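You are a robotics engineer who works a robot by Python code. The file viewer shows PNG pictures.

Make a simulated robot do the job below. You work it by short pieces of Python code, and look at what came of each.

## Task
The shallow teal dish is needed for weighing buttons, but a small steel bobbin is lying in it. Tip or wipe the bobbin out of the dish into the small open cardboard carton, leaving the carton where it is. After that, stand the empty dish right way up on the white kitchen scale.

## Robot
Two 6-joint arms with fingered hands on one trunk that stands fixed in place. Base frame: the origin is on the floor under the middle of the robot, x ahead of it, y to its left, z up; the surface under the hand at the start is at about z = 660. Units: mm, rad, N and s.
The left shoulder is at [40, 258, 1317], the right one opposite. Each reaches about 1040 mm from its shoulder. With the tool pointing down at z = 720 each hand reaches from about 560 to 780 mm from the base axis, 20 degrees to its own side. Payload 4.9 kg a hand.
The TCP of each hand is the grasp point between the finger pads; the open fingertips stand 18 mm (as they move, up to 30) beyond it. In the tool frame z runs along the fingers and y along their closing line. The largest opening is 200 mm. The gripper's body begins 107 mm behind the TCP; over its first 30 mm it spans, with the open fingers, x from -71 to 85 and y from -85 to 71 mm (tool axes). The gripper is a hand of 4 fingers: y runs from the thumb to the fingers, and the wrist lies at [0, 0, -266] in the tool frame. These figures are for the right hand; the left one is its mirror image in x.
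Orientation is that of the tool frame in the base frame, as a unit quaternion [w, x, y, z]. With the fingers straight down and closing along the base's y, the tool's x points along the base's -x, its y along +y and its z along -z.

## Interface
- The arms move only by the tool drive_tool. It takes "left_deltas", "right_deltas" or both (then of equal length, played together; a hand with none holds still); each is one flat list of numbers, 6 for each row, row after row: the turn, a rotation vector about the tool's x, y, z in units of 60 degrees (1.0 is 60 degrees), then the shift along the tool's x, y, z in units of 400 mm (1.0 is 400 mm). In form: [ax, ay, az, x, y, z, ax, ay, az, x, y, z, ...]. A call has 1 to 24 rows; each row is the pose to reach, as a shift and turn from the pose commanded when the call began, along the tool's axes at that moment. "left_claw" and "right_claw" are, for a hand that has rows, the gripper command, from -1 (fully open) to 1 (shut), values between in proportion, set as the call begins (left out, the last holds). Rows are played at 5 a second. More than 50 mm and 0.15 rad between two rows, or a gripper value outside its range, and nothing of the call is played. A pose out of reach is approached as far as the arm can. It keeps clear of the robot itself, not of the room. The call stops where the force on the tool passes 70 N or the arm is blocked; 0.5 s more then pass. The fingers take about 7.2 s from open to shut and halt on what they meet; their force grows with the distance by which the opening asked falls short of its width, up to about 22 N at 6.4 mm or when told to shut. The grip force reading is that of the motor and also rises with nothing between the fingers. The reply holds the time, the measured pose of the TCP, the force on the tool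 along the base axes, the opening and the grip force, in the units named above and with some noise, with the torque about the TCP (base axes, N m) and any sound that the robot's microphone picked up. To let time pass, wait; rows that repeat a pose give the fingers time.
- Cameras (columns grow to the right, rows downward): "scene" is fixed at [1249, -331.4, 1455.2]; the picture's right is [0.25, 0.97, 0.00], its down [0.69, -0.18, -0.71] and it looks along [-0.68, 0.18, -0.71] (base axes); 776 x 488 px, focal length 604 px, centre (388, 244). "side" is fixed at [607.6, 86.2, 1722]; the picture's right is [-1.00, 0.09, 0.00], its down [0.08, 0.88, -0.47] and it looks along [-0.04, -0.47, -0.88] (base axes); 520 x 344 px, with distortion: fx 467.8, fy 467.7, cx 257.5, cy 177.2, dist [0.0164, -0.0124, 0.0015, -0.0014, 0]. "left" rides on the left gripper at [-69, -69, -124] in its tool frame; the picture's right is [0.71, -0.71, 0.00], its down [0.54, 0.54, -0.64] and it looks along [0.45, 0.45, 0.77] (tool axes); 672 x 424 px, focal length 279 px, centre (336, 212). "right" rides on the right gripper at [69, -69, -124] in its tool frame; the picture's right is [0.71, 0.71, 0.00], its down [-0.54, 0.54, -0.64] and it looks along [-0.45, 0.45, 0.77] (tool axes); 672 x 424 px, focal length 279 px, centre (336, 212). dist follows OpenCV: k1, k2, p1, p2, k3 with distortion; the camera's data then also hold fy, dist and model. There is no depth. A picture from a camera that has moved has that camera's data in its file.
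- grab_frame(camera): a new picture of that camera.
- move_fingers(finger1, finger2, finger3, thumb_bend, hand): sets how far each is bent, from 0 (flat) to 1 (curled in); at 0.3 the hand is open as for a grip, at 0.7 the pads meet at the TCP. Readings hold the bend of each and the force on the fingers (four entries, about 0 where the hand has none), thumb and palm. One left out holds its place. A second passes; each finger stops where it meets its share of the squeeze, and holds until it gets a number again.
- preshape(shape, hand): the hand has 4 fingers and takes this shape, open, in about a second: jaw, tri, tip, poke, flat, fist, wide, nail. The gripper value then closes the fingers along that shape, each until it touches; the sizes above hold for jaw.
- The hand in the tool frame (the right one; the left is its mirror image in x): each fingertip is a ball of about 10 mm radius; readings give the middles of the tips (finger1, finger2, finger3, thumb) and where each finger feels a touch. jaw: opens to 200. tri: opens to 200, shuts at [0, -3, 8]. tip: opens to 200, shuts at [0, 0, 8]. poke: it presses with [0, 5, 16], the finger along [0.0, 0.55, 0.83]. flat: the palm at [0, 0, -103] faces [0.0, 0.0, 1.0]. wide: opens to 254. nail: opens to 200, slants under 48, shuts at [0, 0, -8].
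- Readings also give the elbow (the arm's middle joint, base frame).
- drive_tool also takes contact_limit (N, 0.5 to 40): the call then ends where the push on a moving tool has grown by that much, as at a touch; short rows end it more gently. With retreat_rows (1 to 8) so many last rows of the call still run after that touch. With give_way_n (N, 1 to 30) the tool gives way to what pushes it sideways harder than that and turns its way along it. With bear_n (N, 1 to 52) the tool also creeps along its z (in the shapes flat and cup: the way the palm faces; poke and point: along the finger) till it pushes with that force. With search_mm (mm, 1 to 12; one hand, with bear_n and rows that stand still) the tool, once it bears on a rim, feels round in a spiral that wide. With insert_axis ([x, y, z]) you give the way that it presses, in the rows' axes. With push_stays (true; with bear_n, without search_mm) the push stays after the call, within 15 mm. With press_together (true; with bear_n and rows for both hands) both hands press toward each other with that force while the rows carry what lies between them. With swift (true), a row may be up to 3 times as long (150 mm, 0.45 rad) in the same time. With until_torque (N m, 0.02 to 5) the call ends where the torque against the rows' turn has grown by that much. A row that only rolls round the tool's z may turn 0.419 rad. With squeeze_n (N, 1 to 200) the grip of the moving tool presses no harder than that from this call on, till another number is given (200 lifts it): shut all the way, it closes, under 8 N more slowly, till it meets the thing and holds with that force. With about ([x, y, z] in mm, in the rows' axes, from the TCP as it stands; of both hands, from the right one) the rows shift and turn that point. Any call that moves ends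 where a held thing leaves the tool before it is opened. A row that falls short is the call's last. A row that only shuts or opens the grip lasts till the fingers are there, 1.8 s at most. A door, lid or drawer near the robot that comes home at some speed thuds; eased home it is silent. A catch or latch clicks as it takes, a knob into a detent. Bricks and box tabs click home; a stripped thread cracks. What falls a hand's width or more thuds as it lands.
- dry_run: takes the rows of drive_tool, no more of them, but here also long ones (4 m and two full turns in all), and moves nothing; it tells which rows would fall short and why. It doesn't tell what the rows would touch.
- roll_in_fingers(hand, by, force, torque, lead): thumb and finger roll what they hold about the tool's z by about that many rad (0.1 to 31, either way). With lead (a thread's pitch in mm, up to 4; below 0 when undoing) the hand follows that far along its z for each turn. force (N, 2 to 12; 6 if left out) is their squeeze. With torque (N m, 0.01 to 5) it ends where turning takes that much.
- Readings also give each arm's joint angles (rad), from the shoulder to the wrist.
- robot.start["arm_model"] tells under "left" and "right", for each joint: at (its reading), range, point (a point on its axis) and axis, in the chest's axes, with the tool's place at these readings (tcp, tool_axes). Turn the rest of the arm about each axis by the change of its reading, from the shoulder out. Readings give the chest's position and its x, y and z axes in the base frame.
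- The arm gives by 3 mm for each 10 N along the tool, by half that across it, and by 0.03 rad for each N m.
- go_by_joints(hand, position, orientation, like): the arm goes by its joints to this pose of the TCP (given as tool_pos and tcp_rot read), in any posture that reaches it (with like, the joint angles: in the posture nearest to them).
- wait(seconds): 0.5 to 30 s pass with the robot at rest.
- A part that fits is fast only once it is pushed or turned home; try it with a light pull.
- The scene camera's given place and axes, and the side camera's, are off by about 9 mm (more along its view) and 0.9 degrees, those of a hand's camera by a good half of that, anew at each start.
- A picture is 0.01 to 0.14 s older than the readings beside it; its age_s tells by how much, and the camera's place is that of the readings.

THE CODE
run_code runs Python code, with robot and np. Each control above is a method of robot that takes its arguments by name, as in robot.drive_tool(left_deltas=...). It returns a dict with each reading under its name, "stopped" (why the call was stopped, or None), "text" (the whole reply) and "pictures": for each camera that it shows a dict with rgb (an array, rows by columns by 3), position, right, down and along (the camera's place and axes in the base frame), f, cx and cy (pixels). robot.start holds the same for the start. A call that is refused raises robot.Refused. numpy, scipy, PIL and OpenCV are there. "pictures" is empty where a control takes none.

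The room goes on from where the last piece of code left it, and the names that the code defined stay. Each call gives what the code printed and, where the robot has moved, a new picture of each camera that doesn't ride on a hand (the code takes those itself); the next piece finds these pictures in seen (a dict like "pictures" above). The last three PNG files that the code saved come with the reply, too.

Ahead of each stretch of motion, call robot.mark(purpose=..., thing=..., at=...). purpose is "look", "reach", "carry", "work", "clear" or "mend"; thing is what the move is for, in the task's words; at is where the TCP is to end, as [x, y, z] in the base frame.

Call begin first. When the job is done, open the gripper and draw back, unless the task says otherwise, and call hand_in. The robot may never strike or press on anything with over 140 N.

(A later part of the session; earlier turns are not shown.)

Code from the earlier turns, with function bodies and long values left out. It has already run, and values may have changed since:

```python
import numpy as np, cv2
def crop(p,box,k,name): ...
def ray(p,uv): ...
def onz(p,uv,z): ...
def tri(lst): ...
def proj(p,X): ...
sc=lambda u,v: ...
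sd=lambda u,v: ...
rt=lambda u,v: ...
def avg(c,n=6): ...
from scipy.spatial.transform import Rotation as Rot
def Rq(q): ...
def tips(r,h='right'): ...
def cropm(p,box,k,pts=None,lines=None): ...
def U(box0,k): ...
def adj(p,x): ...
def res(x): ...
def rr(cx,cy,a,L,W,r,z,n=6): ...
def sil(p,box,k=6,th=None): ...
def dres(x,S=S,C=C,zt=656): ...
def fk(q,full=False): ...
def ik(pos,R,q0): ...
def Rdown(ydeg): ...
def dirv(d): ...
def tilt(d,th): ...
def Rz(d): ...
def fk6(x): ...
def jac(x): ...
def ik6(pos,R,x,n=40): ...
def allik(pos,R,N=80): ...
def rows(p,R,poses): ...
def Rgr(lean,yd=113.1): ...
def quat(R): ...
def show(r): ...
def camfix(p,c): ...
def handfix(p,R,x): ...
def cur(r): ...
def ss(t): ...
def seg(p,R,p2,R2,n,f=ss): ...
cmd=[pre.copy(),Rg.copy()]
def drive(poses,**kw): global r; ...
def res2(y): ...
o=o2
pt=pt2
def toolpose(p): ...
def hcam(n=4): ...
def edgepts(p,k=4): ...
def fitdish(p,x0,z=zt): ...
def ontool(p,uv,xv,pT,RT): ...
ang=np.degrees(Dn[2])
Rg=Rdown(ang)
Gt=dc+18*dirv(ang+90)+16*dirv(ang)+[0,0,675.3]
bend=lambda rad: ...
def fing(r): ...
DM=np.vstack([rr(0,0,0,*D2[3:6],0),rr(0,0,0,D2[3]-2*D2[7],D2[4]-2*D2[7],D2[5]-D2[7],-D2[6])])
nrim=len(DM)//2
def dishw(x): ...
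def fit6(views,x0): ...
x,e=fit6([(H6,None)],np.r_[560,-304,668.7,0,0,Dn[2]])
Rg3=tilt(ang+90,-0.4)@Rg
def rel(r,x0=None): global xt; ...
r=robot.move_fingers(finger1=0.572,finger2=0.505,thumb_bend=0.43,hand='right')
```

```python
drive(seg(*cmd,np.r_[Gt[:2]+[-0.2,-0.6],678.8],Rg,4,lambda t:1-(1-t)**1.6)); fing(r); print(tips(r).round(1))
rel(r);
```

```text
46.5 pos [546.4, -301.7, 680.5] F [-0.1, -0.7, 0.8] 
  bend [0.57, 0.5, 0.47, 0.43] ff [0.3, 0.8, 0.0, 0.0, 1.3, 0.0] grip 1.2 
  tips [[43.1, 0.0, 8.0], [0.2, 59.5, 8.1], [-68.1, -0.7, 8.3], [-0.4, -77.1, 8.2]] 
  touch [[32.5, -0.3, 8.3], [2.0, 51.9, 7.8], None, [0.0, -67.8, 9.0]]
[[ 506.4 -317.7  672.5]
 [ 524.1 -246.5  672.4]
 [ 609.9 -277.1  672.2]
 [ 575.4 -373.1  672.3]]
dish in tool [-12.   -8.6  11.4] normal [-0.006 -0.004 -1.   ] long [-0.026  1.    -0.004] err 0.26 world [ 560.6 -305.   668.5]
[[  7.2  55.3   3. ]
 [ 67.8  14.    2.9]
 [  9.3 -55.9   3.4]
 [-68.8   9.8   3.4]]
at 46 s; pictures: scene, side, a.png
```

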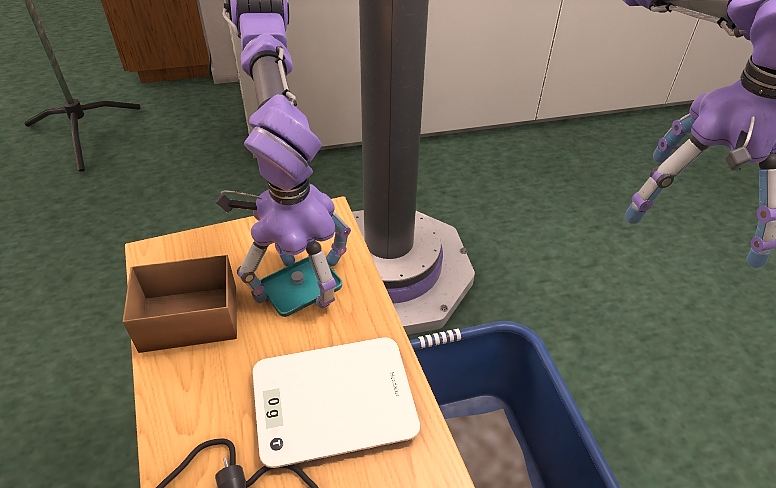

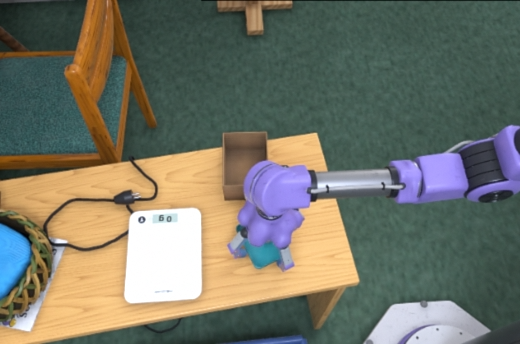

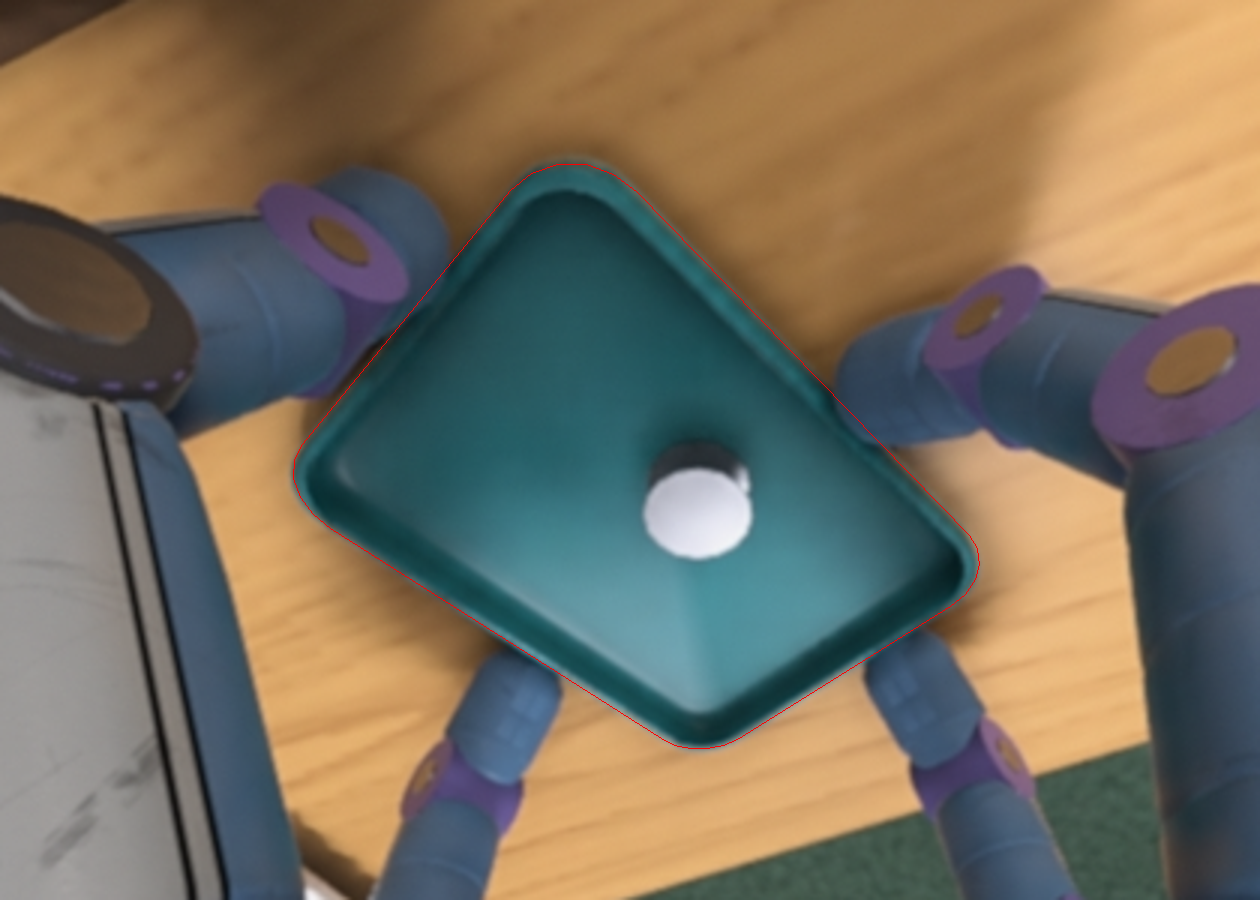

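```python
drive([(np.r_[cmd[0][:2],677.7],Rg)],squeeze_n=9); fing(r); print(tips(r).round(1))
tc=r.get('right_touch') or []
if all(t is None or t[2]<12 for t in tc):
    r=robot.move_fingers(finger1=0.59,finger2=0.515,finger3=0.485,thumb_bend=0.44,hand='right'); fing(r); print(tips(r).round(1))
rel(r);
```

```text
47.2 pos [545.0, -300.8, 679.6] F [-0.2, 0.7, 3.2] 
  bend [0.57, 0.5, 0.47, 0.43] ff [1.1, 2.0, 0.1, 0.1, 0.5, 0.0] grip 1.8 
  tips [[43.1, 0.0, 8.0], [-0.4, 59.0, 9.4], [-68.1, -0.7, 8.3], [-0.3, -79.2, 7.8]] 
  touch [[40.6, -3.8, 20.2], [1.4, 55.2, 15.9], None, [-0.1, -70.3, 8.0]]
[[ 505.  -316.8  671.6]
 [ 523.4 -245.9  670.5]
 [ 608.4 -276.   671.4]
 [ 574.8 -374.1  671.3]]
dish in tool [-13.  -10.   11.5] normal [-0.002 -0.002 -1.   ] long [-0.038  0.999 -0.002] err 0.22 world [ 561.3 -305.5  669.8]
[[  7.8  56.4   3.3]
 [ 68.4  15.2   1.9]
 [ 11.3 -54.7   3.3]
 [-69.7  10.1   3.8]]
at 47 s; pictures: scene, side, a.png
```

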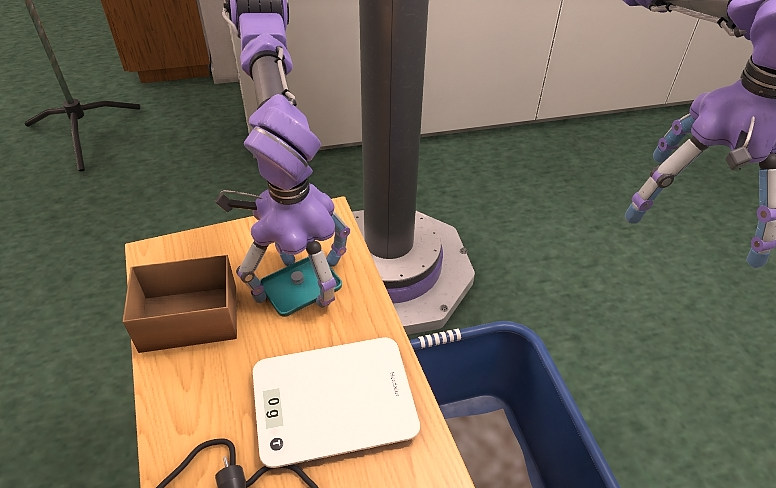

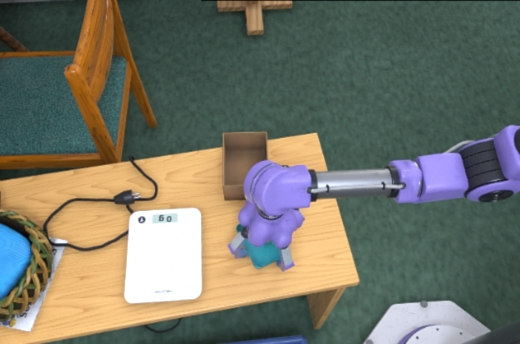

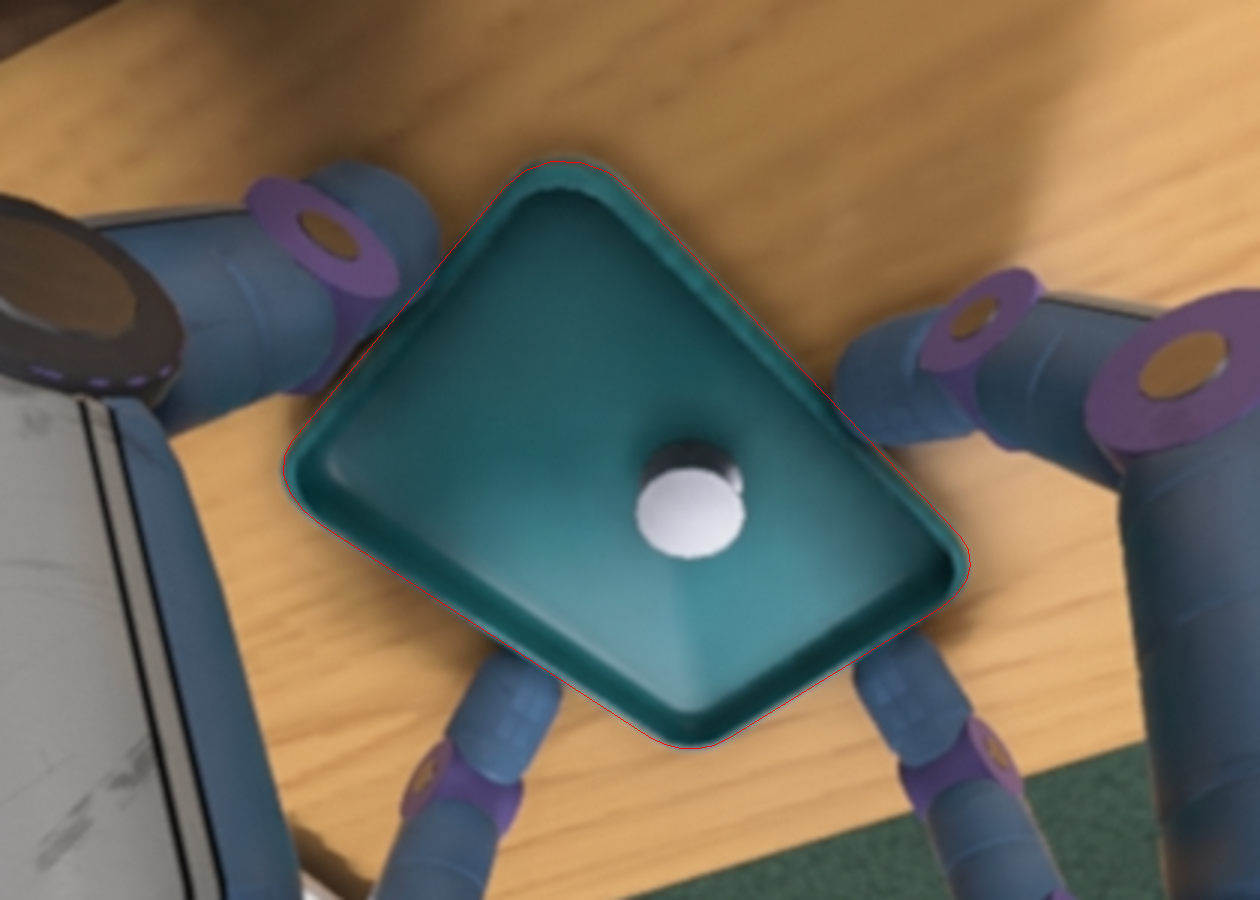

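```python
r=robot.move_fingers(finger3=0.492,thumb_bend=0.444,hand='right'); fing(r); print(tips(r).round(1))
rel(r);
```

```text
48.6 pos [545.2, -300.7, 679.6] F [-0.13, 0.28, 3.12] 
  bend [0.57, 0.48, 0.48, 0.44] ff [3.0, 2.8, 3.1, 0.0, 0.3, 0.1] grip 4.8 
  tips [[43.2, 0.1, 9.0], [1.3, 63.2, 9.3], [-63.0, -0.7, 7.8], [-0.3, -74.6, 8.1]] 
  touch [[37.8, -1.8, 14.9], [-1.9, 60.5, 15.4], [-58.3, -0.7, 12.3], None]
[[ 505.1 -316.7  670.6]
 [ 520.4 -242.5  670.7]
 [ 603.9 -277.8  671.9]
 [ 573.3 -369.8  671.1]]
dish in tool [-10.4  -5.2  11.6] normal [-0.002 -0.    -1.   ] long [-0.019  1.    -0.   ] err 0.29 world [ 557.4 -301.1  669. ]
[[  4.2  53.7   2.5]
 [ 68.1  13.    2.2]
 [  5.4 -52.5   3.9]
 [-69.6   8.8   3.5]]
at 49 s; pictures: scene, side, a.png
```

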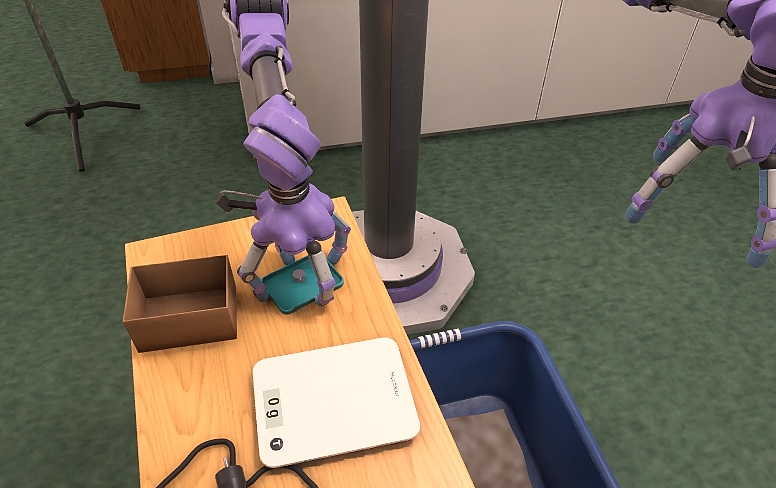

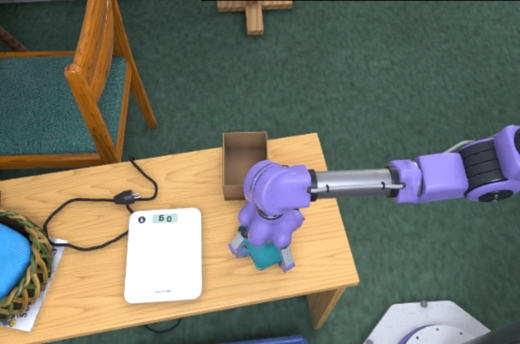

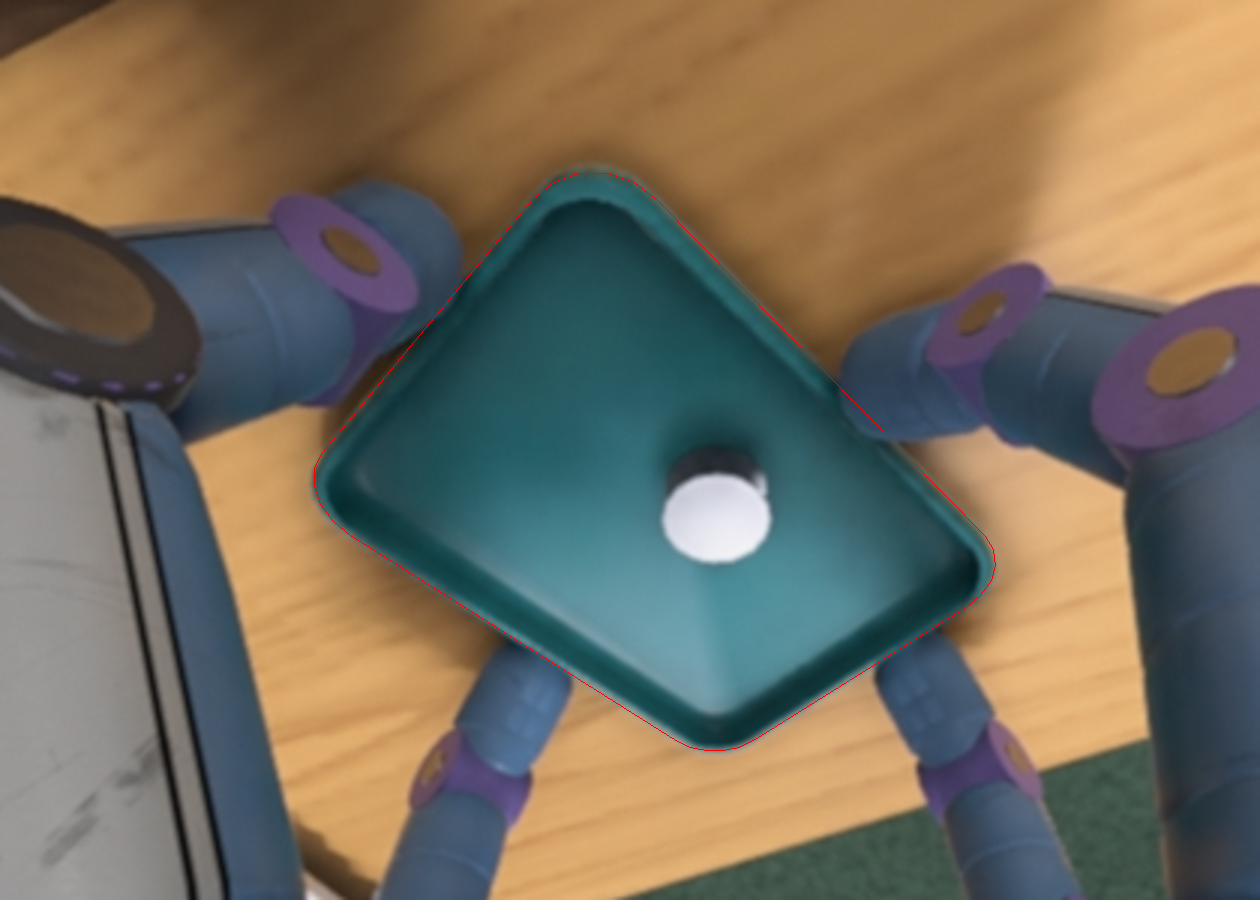

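```python
robot.mark(purpose="carry",thing="teal dish with the bobbin, to the carton",at=[610,-520,790])
drive(seg(*cmd,cmd[0]+[0,0,12],Rg,7,lambda t:t**1.5)); print(r['stopped']); fing(r); print(tips(r).round(1))
rel(r);
```

```text
None
50.3 pos [545.8, -301.0, 690.4] F [-0.2, 1.2, -0.7] 
  bend [0.56, 0.49, 0.48, 0.44] ff [0.9, 1.6, 1.7, 0.1, 0.4, 0.1] grip 1.9 
  tips [[44.3, -1.3, 9.6], [0.7, 62.9, 9.0], [-62.9, -0.4, 7.8], [0.3, -74.5, 8.6]] 
  touch [[35.2, -1.3, 8.7], [0.1, 54.2, 9.2], [-55.0, -1.1, 7.8], [0.5, -66.5, 9.0]]
[[ 505.1 -318.6  680.8]
 [ 521.8 -242.8  681.5]
 [ 604.4 -278.   682.6]
 [ 573.2 -370.3  681.7]]
dish in tool [-10.1  -6.2  12.7] normal [ 0.015 -0.008 -1.   ] long [-0.024  1.    -0.008] err 0.26 world [ 556.6 -302.6  677.3]
[[  3.6  54.4   3.9]
 [ 68.8  12.4   3.3]
 [  7.  -52.7   4.1]
 [-68.5   8.7   4.8]]
at 50 s; pictures: scene, side, a.png
```

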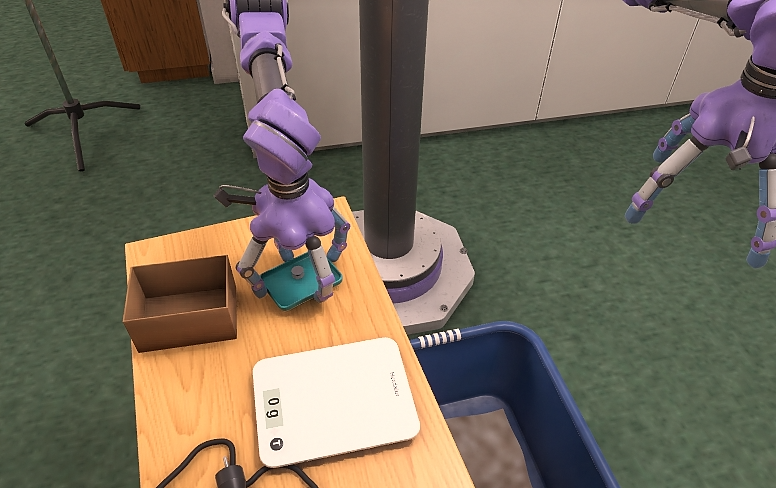

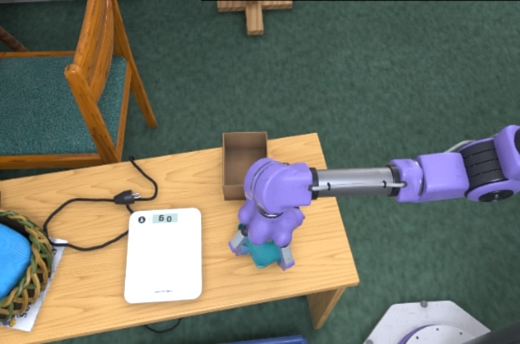

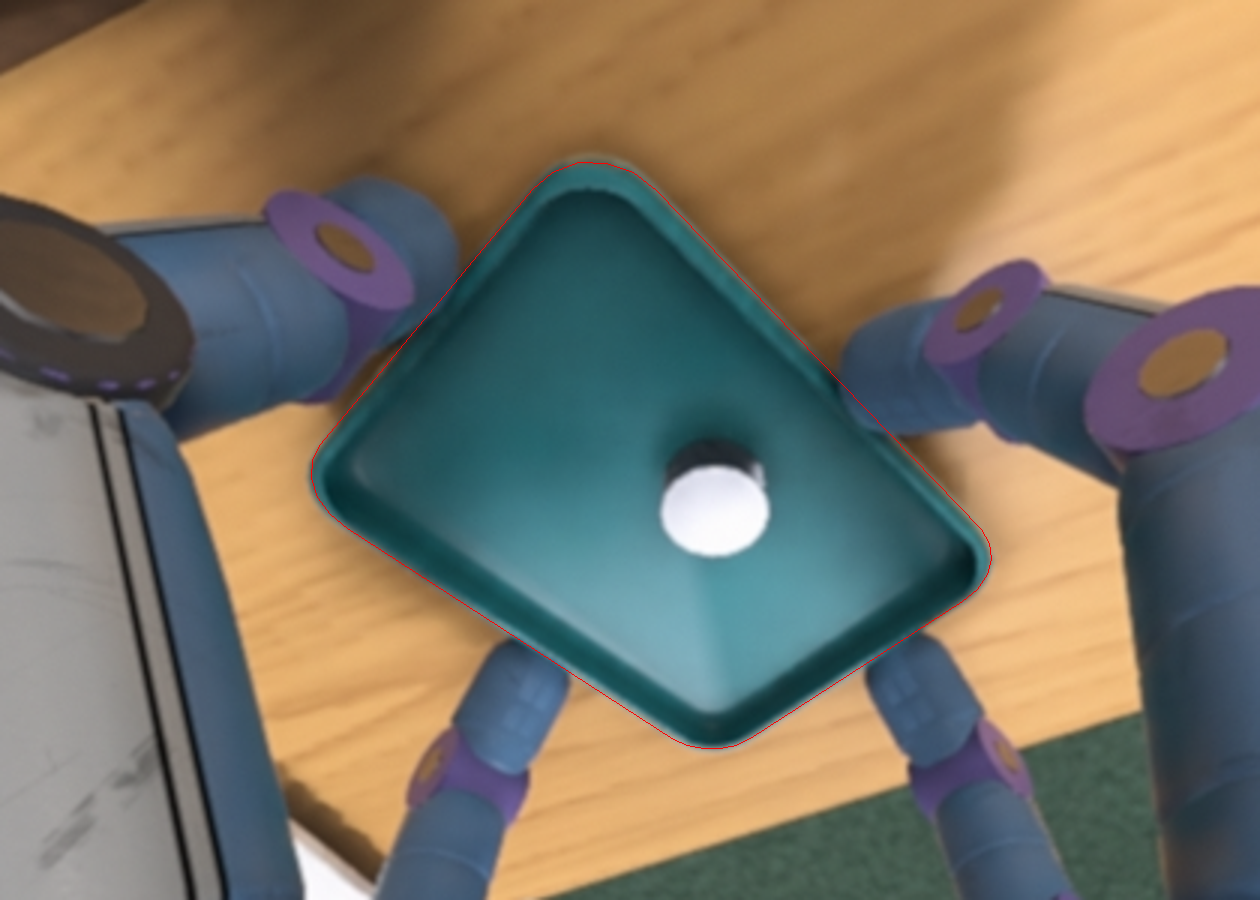

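```python
r=robot.move_fingers(finger1=0.588,finger2=0.512,finger3=0.498,thumb_bend=0.455,hand='right'); fing(r); rel(r)
r=robot.wait(seconds=1.5); fing(r); rel(r);
```

```text
51.2 pos [546.0, -301.1, 690.4] F [0.06, 0.16, -0.78] 
  bend [0.57, 0.48, 0.49, 0.46] ff [3.5, 4.4, 2.9, 0.0, 5.5, 0.2] grip 8.6 
  tips [[43.0, 2.1, 8.4], [0.7, 64.6, 9.6], [-62.4, 1.8, 7.8], [-0.1, -71.1, 7.9]] 
  touch [[34.5, 1.5, 9.2], [0.0, 57.5, 9.0], [-55.1, 1.7, 7.9], [0.7, -63.1, 7.8]]
dish in tool [-9.9 -2.9 12.5] normal [ 0.013 -0.006 -1.   ] long [-0.011  1.    -0.006] err 0.28 world [ 555.4 -299.8  677.5]
[[  4.4  52.9   4.8]
 [ 67.4  11.4   2.7]
 [  5.3 -52.5   4. ]
 [-68.3   9.    5.2]]
52.7 pos [545.9, -301.0, 690.4] F [0.0, 0.15, -0.96] 
  bend [0.57, 0.48, 0.49, 0.46] ff [3.7, 4.4, 2.9, 0.2, 5.5, 0.0] grip 7.8 
  tips [[43.0, 2.1, 8.4], [0.7, 64.6, 9.6], [-62.4, 1.8, 7.8], [-0.1, -71.1, 7.9]] 
  touch [[34.5, 2.3, 9.0], [0.7, 57.0, 9.5], [-55.3, 1.5, 7.7], [0.2, -63.6, 7.9]]
dish in tool [-10.   -3.   12.6] normal [ 0.015 -0.005 -1.   ] long [-0.013  1.    -0.005] err 0.28 world [ 555.5 -299.8  677.4]
[[  4.4  53.    4.9]
 [ 67.5  11.5   2.8]
 [  5.5 -52.4   3.9]
 [-68.2   8.9   5.2]]
at 53 s; pictures: scene, side, a.png
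```

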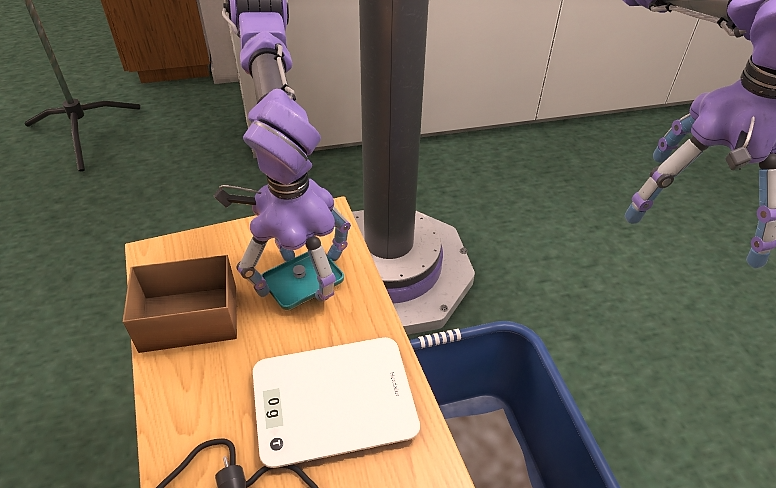

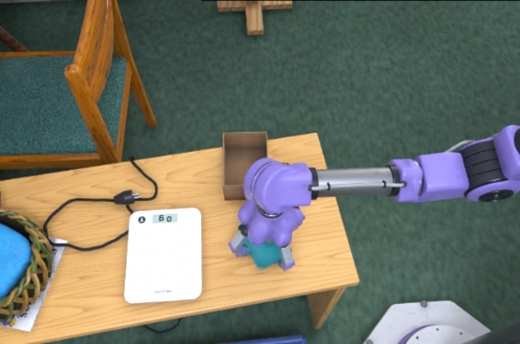

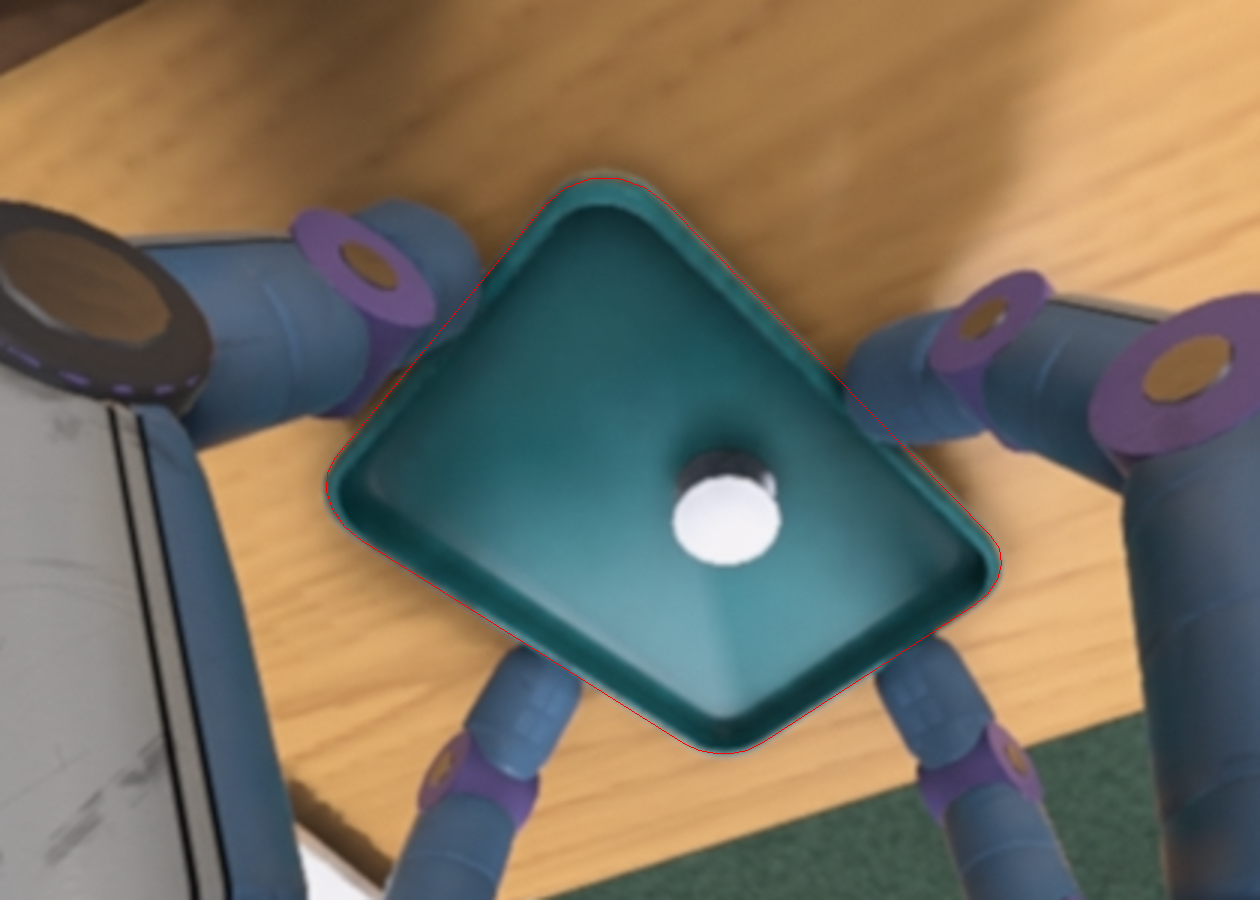

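```python
def chain(pts,rad,n=5): return [np.r_[np.array(a)*(1-t)+np.array(b)*t,rad] for a,b in zip(pts,pts[1:]) for t in np.linspace(0,1,n)]
def fmodel(d,rt,rd,rk): 
    d=np.array(d,float); return chain([np.r_[d*50,-115],np.r_[d*rk,-56],np.r_[d*rd,-17]],16)+chain([np.r_[d*rd,-17],np.r_[d*rt,9]],12)
HM=fmodel([1,0],43,56,76)+fmodel([0,1],65,76,86)+fmodel([-1,0],62,74,85)+fmodel([0,-1],71,79,93)
HM+=[np.r_[50*np.cos(a),50*np.sin(a),z,26] for a in np.arange(8)*np.pi/4 for z in(-130,-150)]+[np.r_[69,-69,-124,22],np.r_[0,0,-200,42],np.r_[0,0,-255,58]]
HM+=[np.r_[xt[0]+xt[1]@p_,3] for p_ in DM]+[np.r_[xt[0]+xt[1]@np.array([a,b,-11]),1] for a in np.linspace(-55,55,12) for b in np.linspace(-42,42,9)]
HM=np.array(HM)
ex=(pt['cC']-pt['cB']+pt['cD']-pt['cA'])/2; ey=(pt['cB']-pt['cA']+pt['cC']-pt['cD'])/2; ex[2]=ey[2]=0
cc=np.mean([pt[k] for k in ['cA','cB','cC','cD']],0); hx,hy=np.linalg.norm(ex)/2,np.linalg.norm(ey)/2; ex/=2*hx; ey/=2*hy
def clear(p,R):
    W=p+HM[:,:3]@R.T; d=W-cc
    q=np.c_[np.abs(d@ex)-hx,np.abs(d@ey)-hy,W[:,2]-739]
    dist=np.linalg.norm(np.maximum(q,0),axis=1)+np.minimum(q.max(1),0)-HM[:,3]
    return dist.min(),(W[:,2]-HM[:,3]).min()-659
PD=152; lipT=np.array([32,53,10.]); Lxy=(cc-dirv(PD)*10)[:2]
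for th in range(0,131,10):
    R=tilt(PD,th)@Rg
    for z in range(735,860,1):
        p=np.r_[Lxy,z]-R@lipT; c=clear(p,R)
        if c[0]>12 and c[1]>20: break
    print(th,z,np.round(c),p.round())
```

```text
0 768 [12. 92.] [ 641. -533.  778.]
10 767 [12. 92.] [ 639. -532.  787.]
20 766 [13. 93.] [ 635. -529.  796.]
30 764 [12. 92.] [ 630. -527.  803.]
40 763 [13. 93.] [ 623. -523.  810.]
50 761 [13. 93.] [ 615. -519.  814.]
60 759 [13. 93.] [ 607. -514.  817.]
70 756 [12. 92.] [ 598. -510.  817.]
80 760 [12. 92.] [ 588. -504.  822.]
90 772 [13. 93.] [ 579. -499.  833.]
100 783 [12. 80.] [ 569. -495.  841.]
110 794 [12. 44.] [ 561. -490.  848.]
120 817 [22. 20.] [ 553. -486.  865.]
130 859 [35. 18.] [ 546. -482.  899.]
at 53 s; pictures: none, as the robot has not moved
```

```python
from scipy.interpolate import PchipInterpolator
lz=PchipInterpolator([0,30,60,70,80,90,100,110,120,130],[772,767,762,761,764,773,784,797,820,862])
def pour(th):
    R=tilt(PD,th)@Rg; return np.r_[Lxy,lz(th)]-R@lipT,R
def bez(Pts,t):
    Pts=[np.array(p,float) for p in Pts]
    while len(Pts)>1: Pts=[a*(1-t)+b*t for a,b in zip(Pts,Pts[1:])]
    return Pts[0]
def bezpath(Pts,n,f=ss):
    tt=np.linspace(0,1,300); Q=np.array([bez(Pts,t) for t in tt]); s_=np.r_[0,np.cumsum(np.linalg.norm(np.diff(Q,axis=0),axis=1))]
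    return [bez(Pts,np.interp(f(k/n)*s_[-1],s_,tt)) for k in range(1,n+1)]
pa=cmd[0]; pb=pour(0)[0]
carry=[(p,Rg) for p in bezpath([pa,pa+[0,0,125],pa+[5,-10,118],pb],17)]
tipp=[pour(85*ss(k/22)) for k in range(1,23)]
print([round(clear(*x)[0]) for x in carry+tipp])
dr=robot.dry_run(right_deltas=rows(*cmd,carry[3::4]+[pour(t) for t in range(0,121,10)])); print(dr['text'])
if min(clear(*x)[0] for x in carry+tipp)>9 and 'fall short' not in dr['text'].replace('no row would fall short',''):
    drive(carry); print(r['stopped']); fing(r); rel(r)
    if not r['stopped'] and abs(xt[0][2]-12.6)<1.2:
        robot.mark(purpose="work",thing="tip the bobbin out of the dish into the carton",at=[float(v) for v in pour(85)[0].round()])
        drive(tipp); show(r)
        cropm(hcam(2),(0,0,672,424),2).save('a.png')
        cropm(avg('scene',2),(60,120,360,360),4).save('b.png')
```

```text
[15, 18, 22, 27, 34, 36, 30, 31, 30, 28, 26, 23, 21, 19, 18, 17, 16, 16, 16, 16, 16, 16, 15, 15, 15, 15, 15, 15, 15, 15, 16, 16, 17, 17, 17, 16, 15, 14, 14]
every row is in reach
right fingertips at the last pose, as now bent (base frame): [[558.0, -525.0, 847.0], [601.0, -465.0, 829.0], [565.0, -437.0, 906.0], [513.0, -517.0, 919.0]]
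None
56.4 pos [640.9, -532.3, 782.9] F [0.1, 0.5, -0.4] 
  bend [0.57, 0.48, 0.49, 0.46] ff [3.6, 4.3, 2.9, 0.0, 5.5, 0.0] grip 8.0 
  tips [[43.0, 2.1, 8.4], [0.7, 64.6, 9.6], [-62.4, 1.8, 7.8], [-0.1, -71.1, 7.9]] 
  touch [[35.7, 2.0, 8.9], [0.7, 56.2, 8.5], [-54.5, 1.9, 8.6], [0.4, -62.5, 7.7]]
dish in tool [-8.9 -2.9 11.3] normal [ 0.001 -0.001 -1.   ] long [-0.008  1.    -0.001] err 0.31 world [ 650.5 -532.5  772.2]
[[  4.5  52.    3. ]
 [ 67.4  10.2   1.7]
 [  5.1 -53.4   3.5]
 [-68.3   8.3   3.5]]
at 56 s; pictures: scene, side, a.png
```

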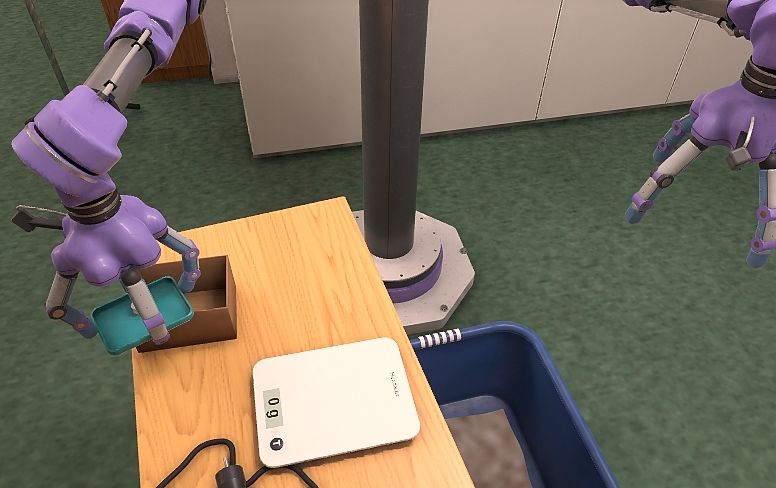

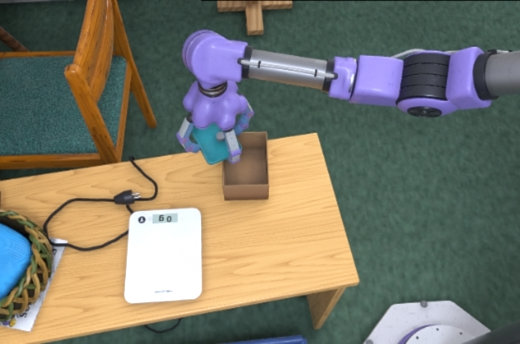

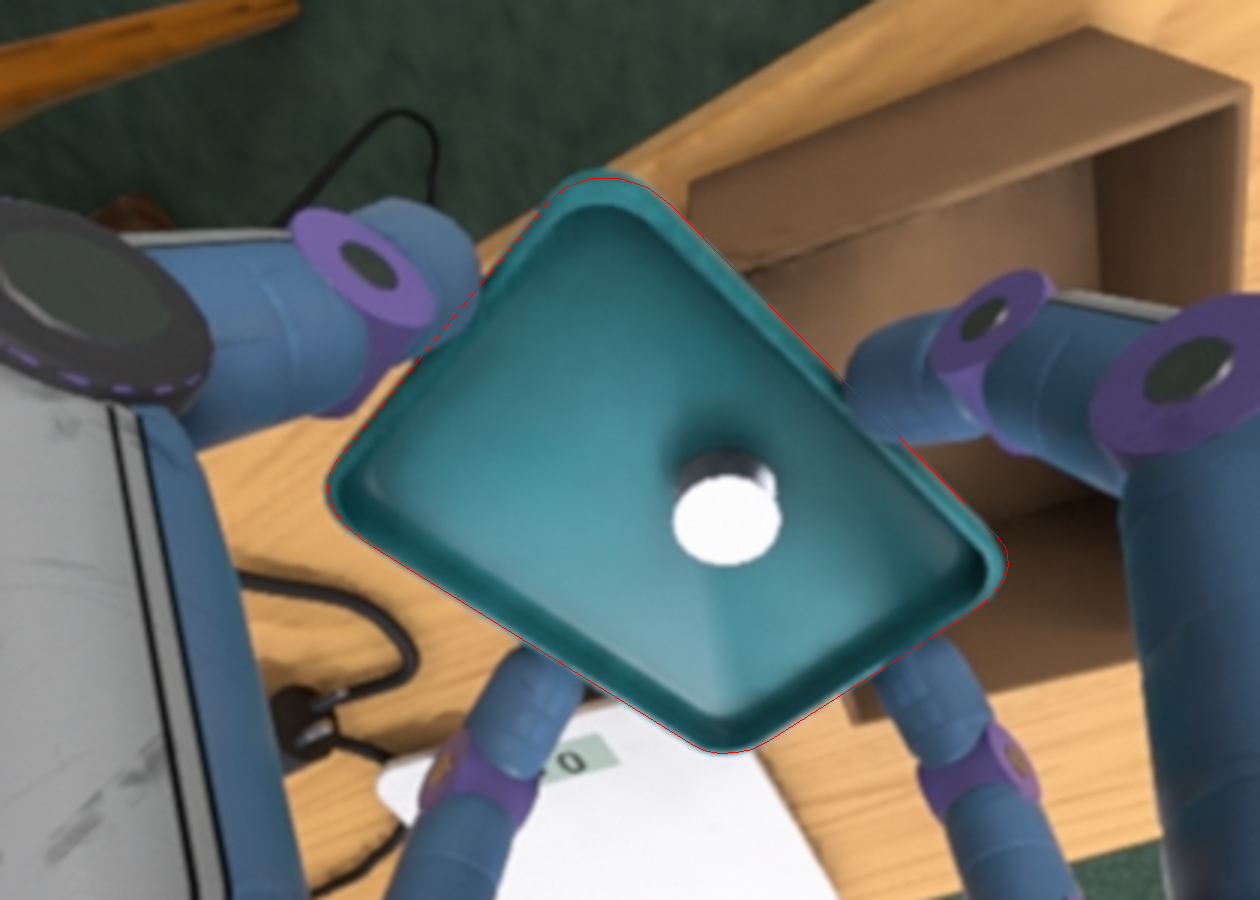

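```python
robot.mark(purpose="work",thing="tip the bobbin out of the dish into the carton",at=[float(v) for v in pour(85)[0].round()])
drive(tipp); show(r)
cropm(hcam(2),(0,0,672,424),2).save('a.png')
cropm(avg('scene',2),(60,120,360,360),4).save('b.png')
```

```text
stopped: None
time: 61.3
right_tool_pos: [583.3, -502.1, 830.6]
right_tcp_rot: [0.527, -0.137, 0.724, -0.424]
right_wrist_force: [0.5, 0.4, -0.9]
right_torque: [-0.01, -0.02, 0.03]
right_opening: 69.0
right_finger_force: 8.3
right_shape: fingers
right_bend: [0.56, 0.48, 0.49, 0.46]
right_finger forces: [3.7, 4.6, 2.8, 0.1, 5.2, 0.0]
right_fingertips: [[43.0, 2.1, 8.4], [0.7, 64.6, 9.6], [-62.4, 1.8, 7.8], [-0.1, -71.1, 7.9]]
right_touch: [[35.1, 2.2, 9.3], [1.6, 56.8, 8.9], [-54.8, 2.3, 8.8], [0.3, -62.4, 8.2]]
right_joint angles: [-0.297, 0.325, 0.0, 1.653, -1.306, -0.613, -0.417]
right_elbow: [-33.5, -377.9, 969.9]
right joints allow a turn about the tool's z of: [3.316, -2.618]
at 61 s; pictures: scene, side, a.png, b.png
```

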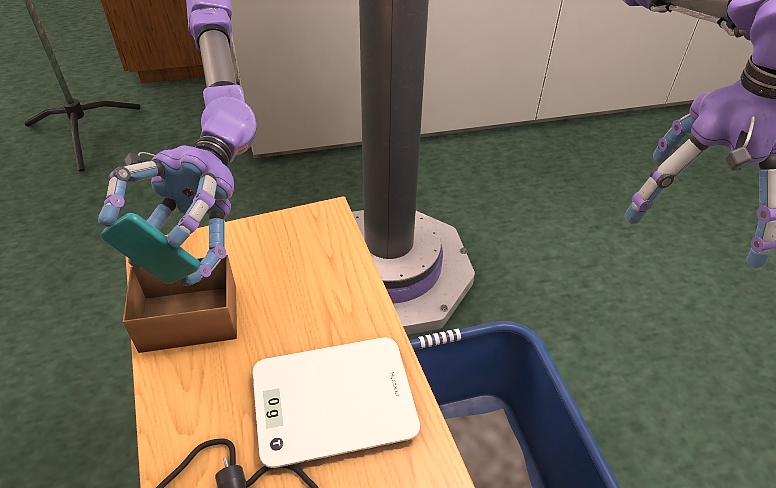

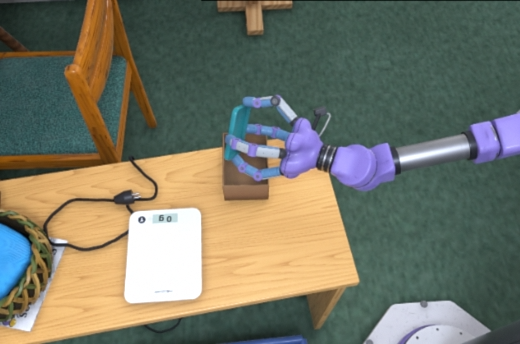

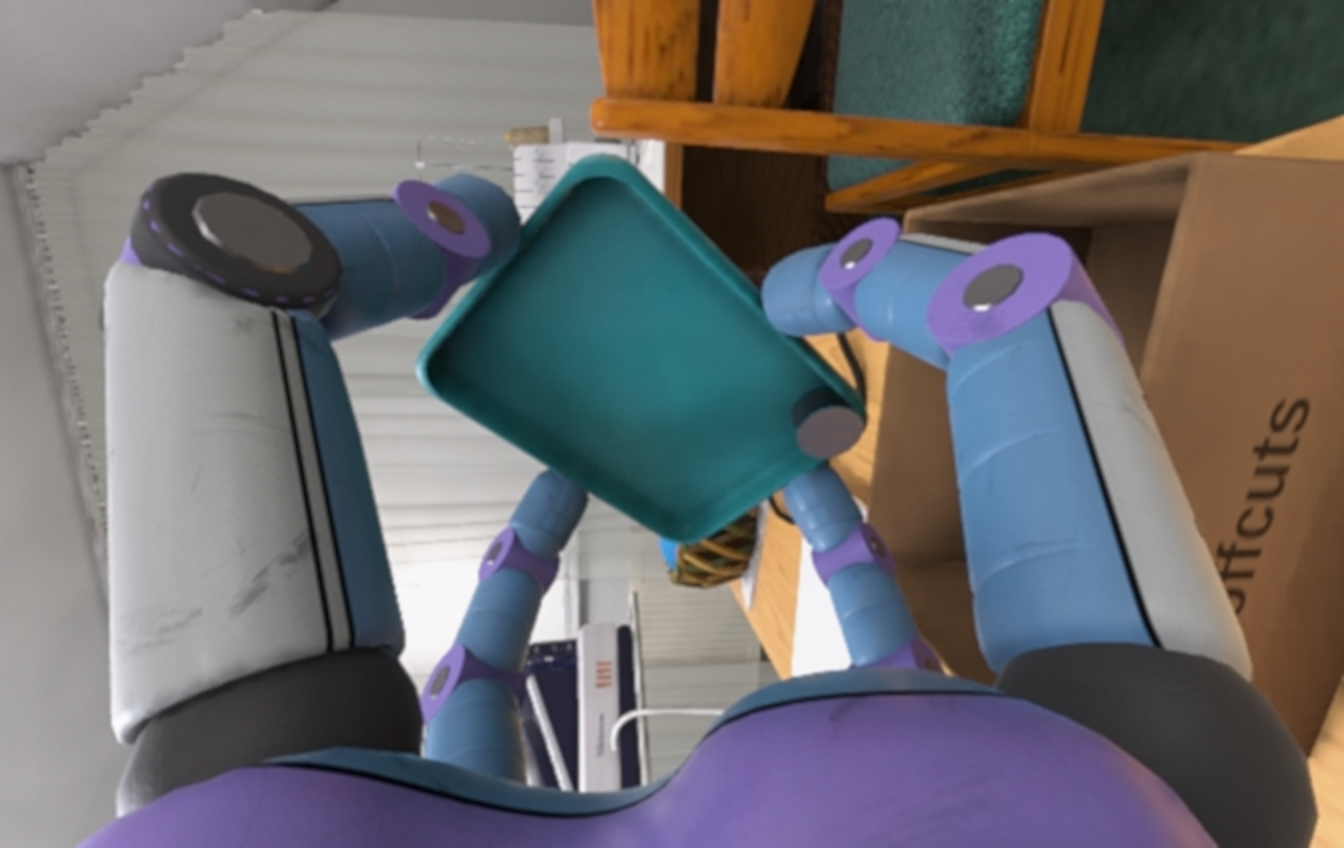

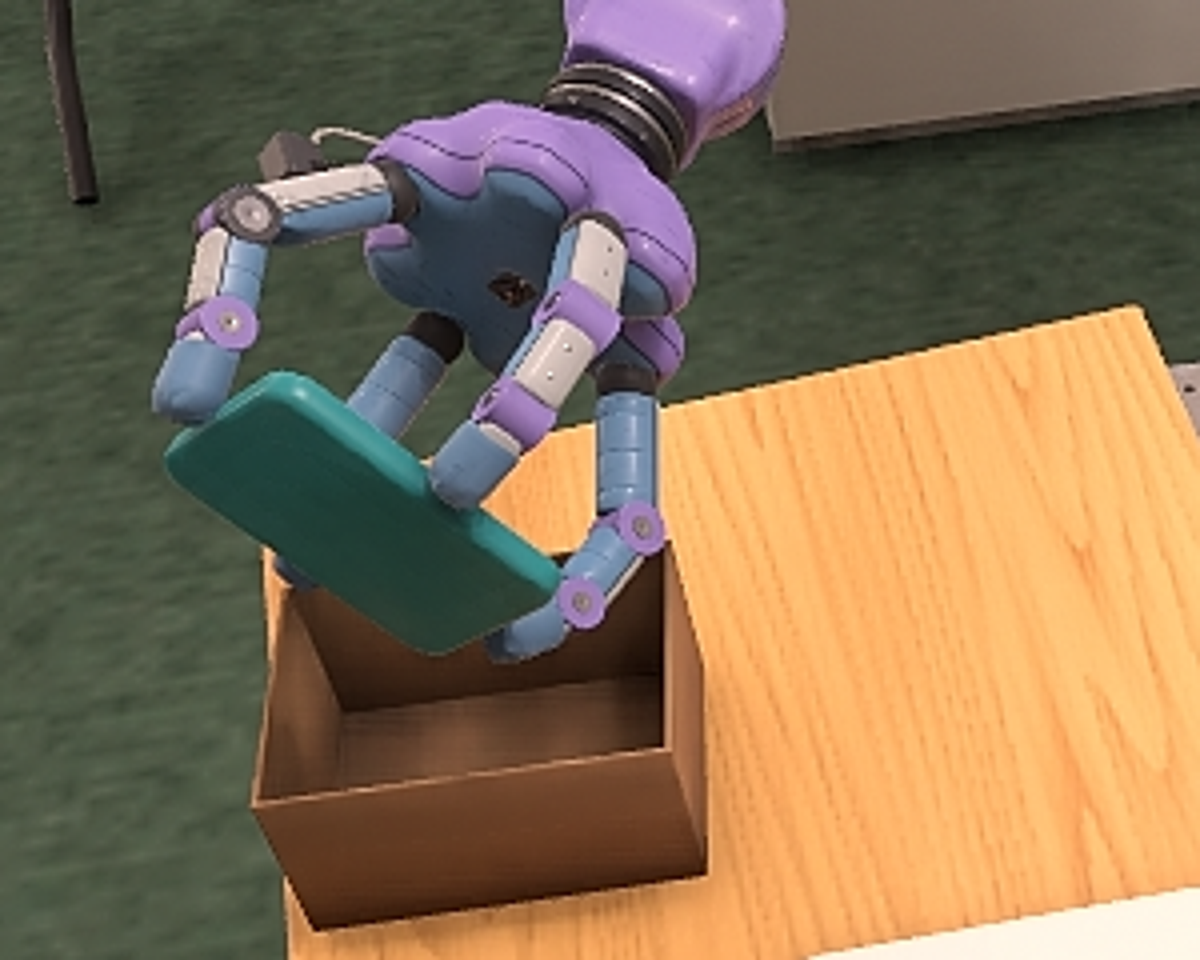

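```python
ps=[pour(85+27*ss(k/9)) for k in range(1,10)]
print([np.round(clear(*x)) for x in ps])
robot.mark(purpose="work",thing="tip the bobbin out of the dish into the carton",at=[float(v) for v in ps[-1][0].round()])
drive(ps); show(r)
cropm(hcam(1),(0,0,672,424),2).save('a.png')
cropm(avg('scene',1),(60,120,360,360),4).save('b.png')
```

```text
[array([14., 94.]), array([14., 94.]), array([13., 93.]), array([13., 88.]), array([13., 79.]), array([14., 63.]), array([14., 51.]), array([16., 44.]), array([17., 41.])]
stopped: None
time: 63.4
right_tool_pos: [558.8, -489.9, 855.8]
right_tcp_rot: [0.645, -0.106, 0.551, -0.519]
right_wrist_force: [0.6, 0.4, -1.6]
right_torque: [0.02, 0.02, -0.02]
right_opening: 69.0
right_finger_force: 8.2
right_shape: fingers
right_bend: [0.56, 0.48, 0.49, 0.46]
right_finger forces: [3.7, 4.6, 2.9, 0.0, 5.4, 0.2]
right_fingertips: [[43.0, 2.1, 8.4], [0.7, 64.6, 9.6], [-62.4, 1.8, 7.8], [-0.1, -71.1, 7.9]]
right_touch: [[34.7, 2.2, 9.8], [1.1, 56.9, 8.9], [-55.2, 1.6, 7.1], [-0.8, -62.6, 8.0]]
right_joint angles: [-0.209, 0.232, 0.0, 1.33, -2.093, -1.08, 0.504]
right_elbow: [-5.5, -342.0, 955.0]
right joints allow a turn about the tool's z of: [2.443, -3.491]
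heard: thud
at 64 s; pictures: scene, side, a.png, b.png
```

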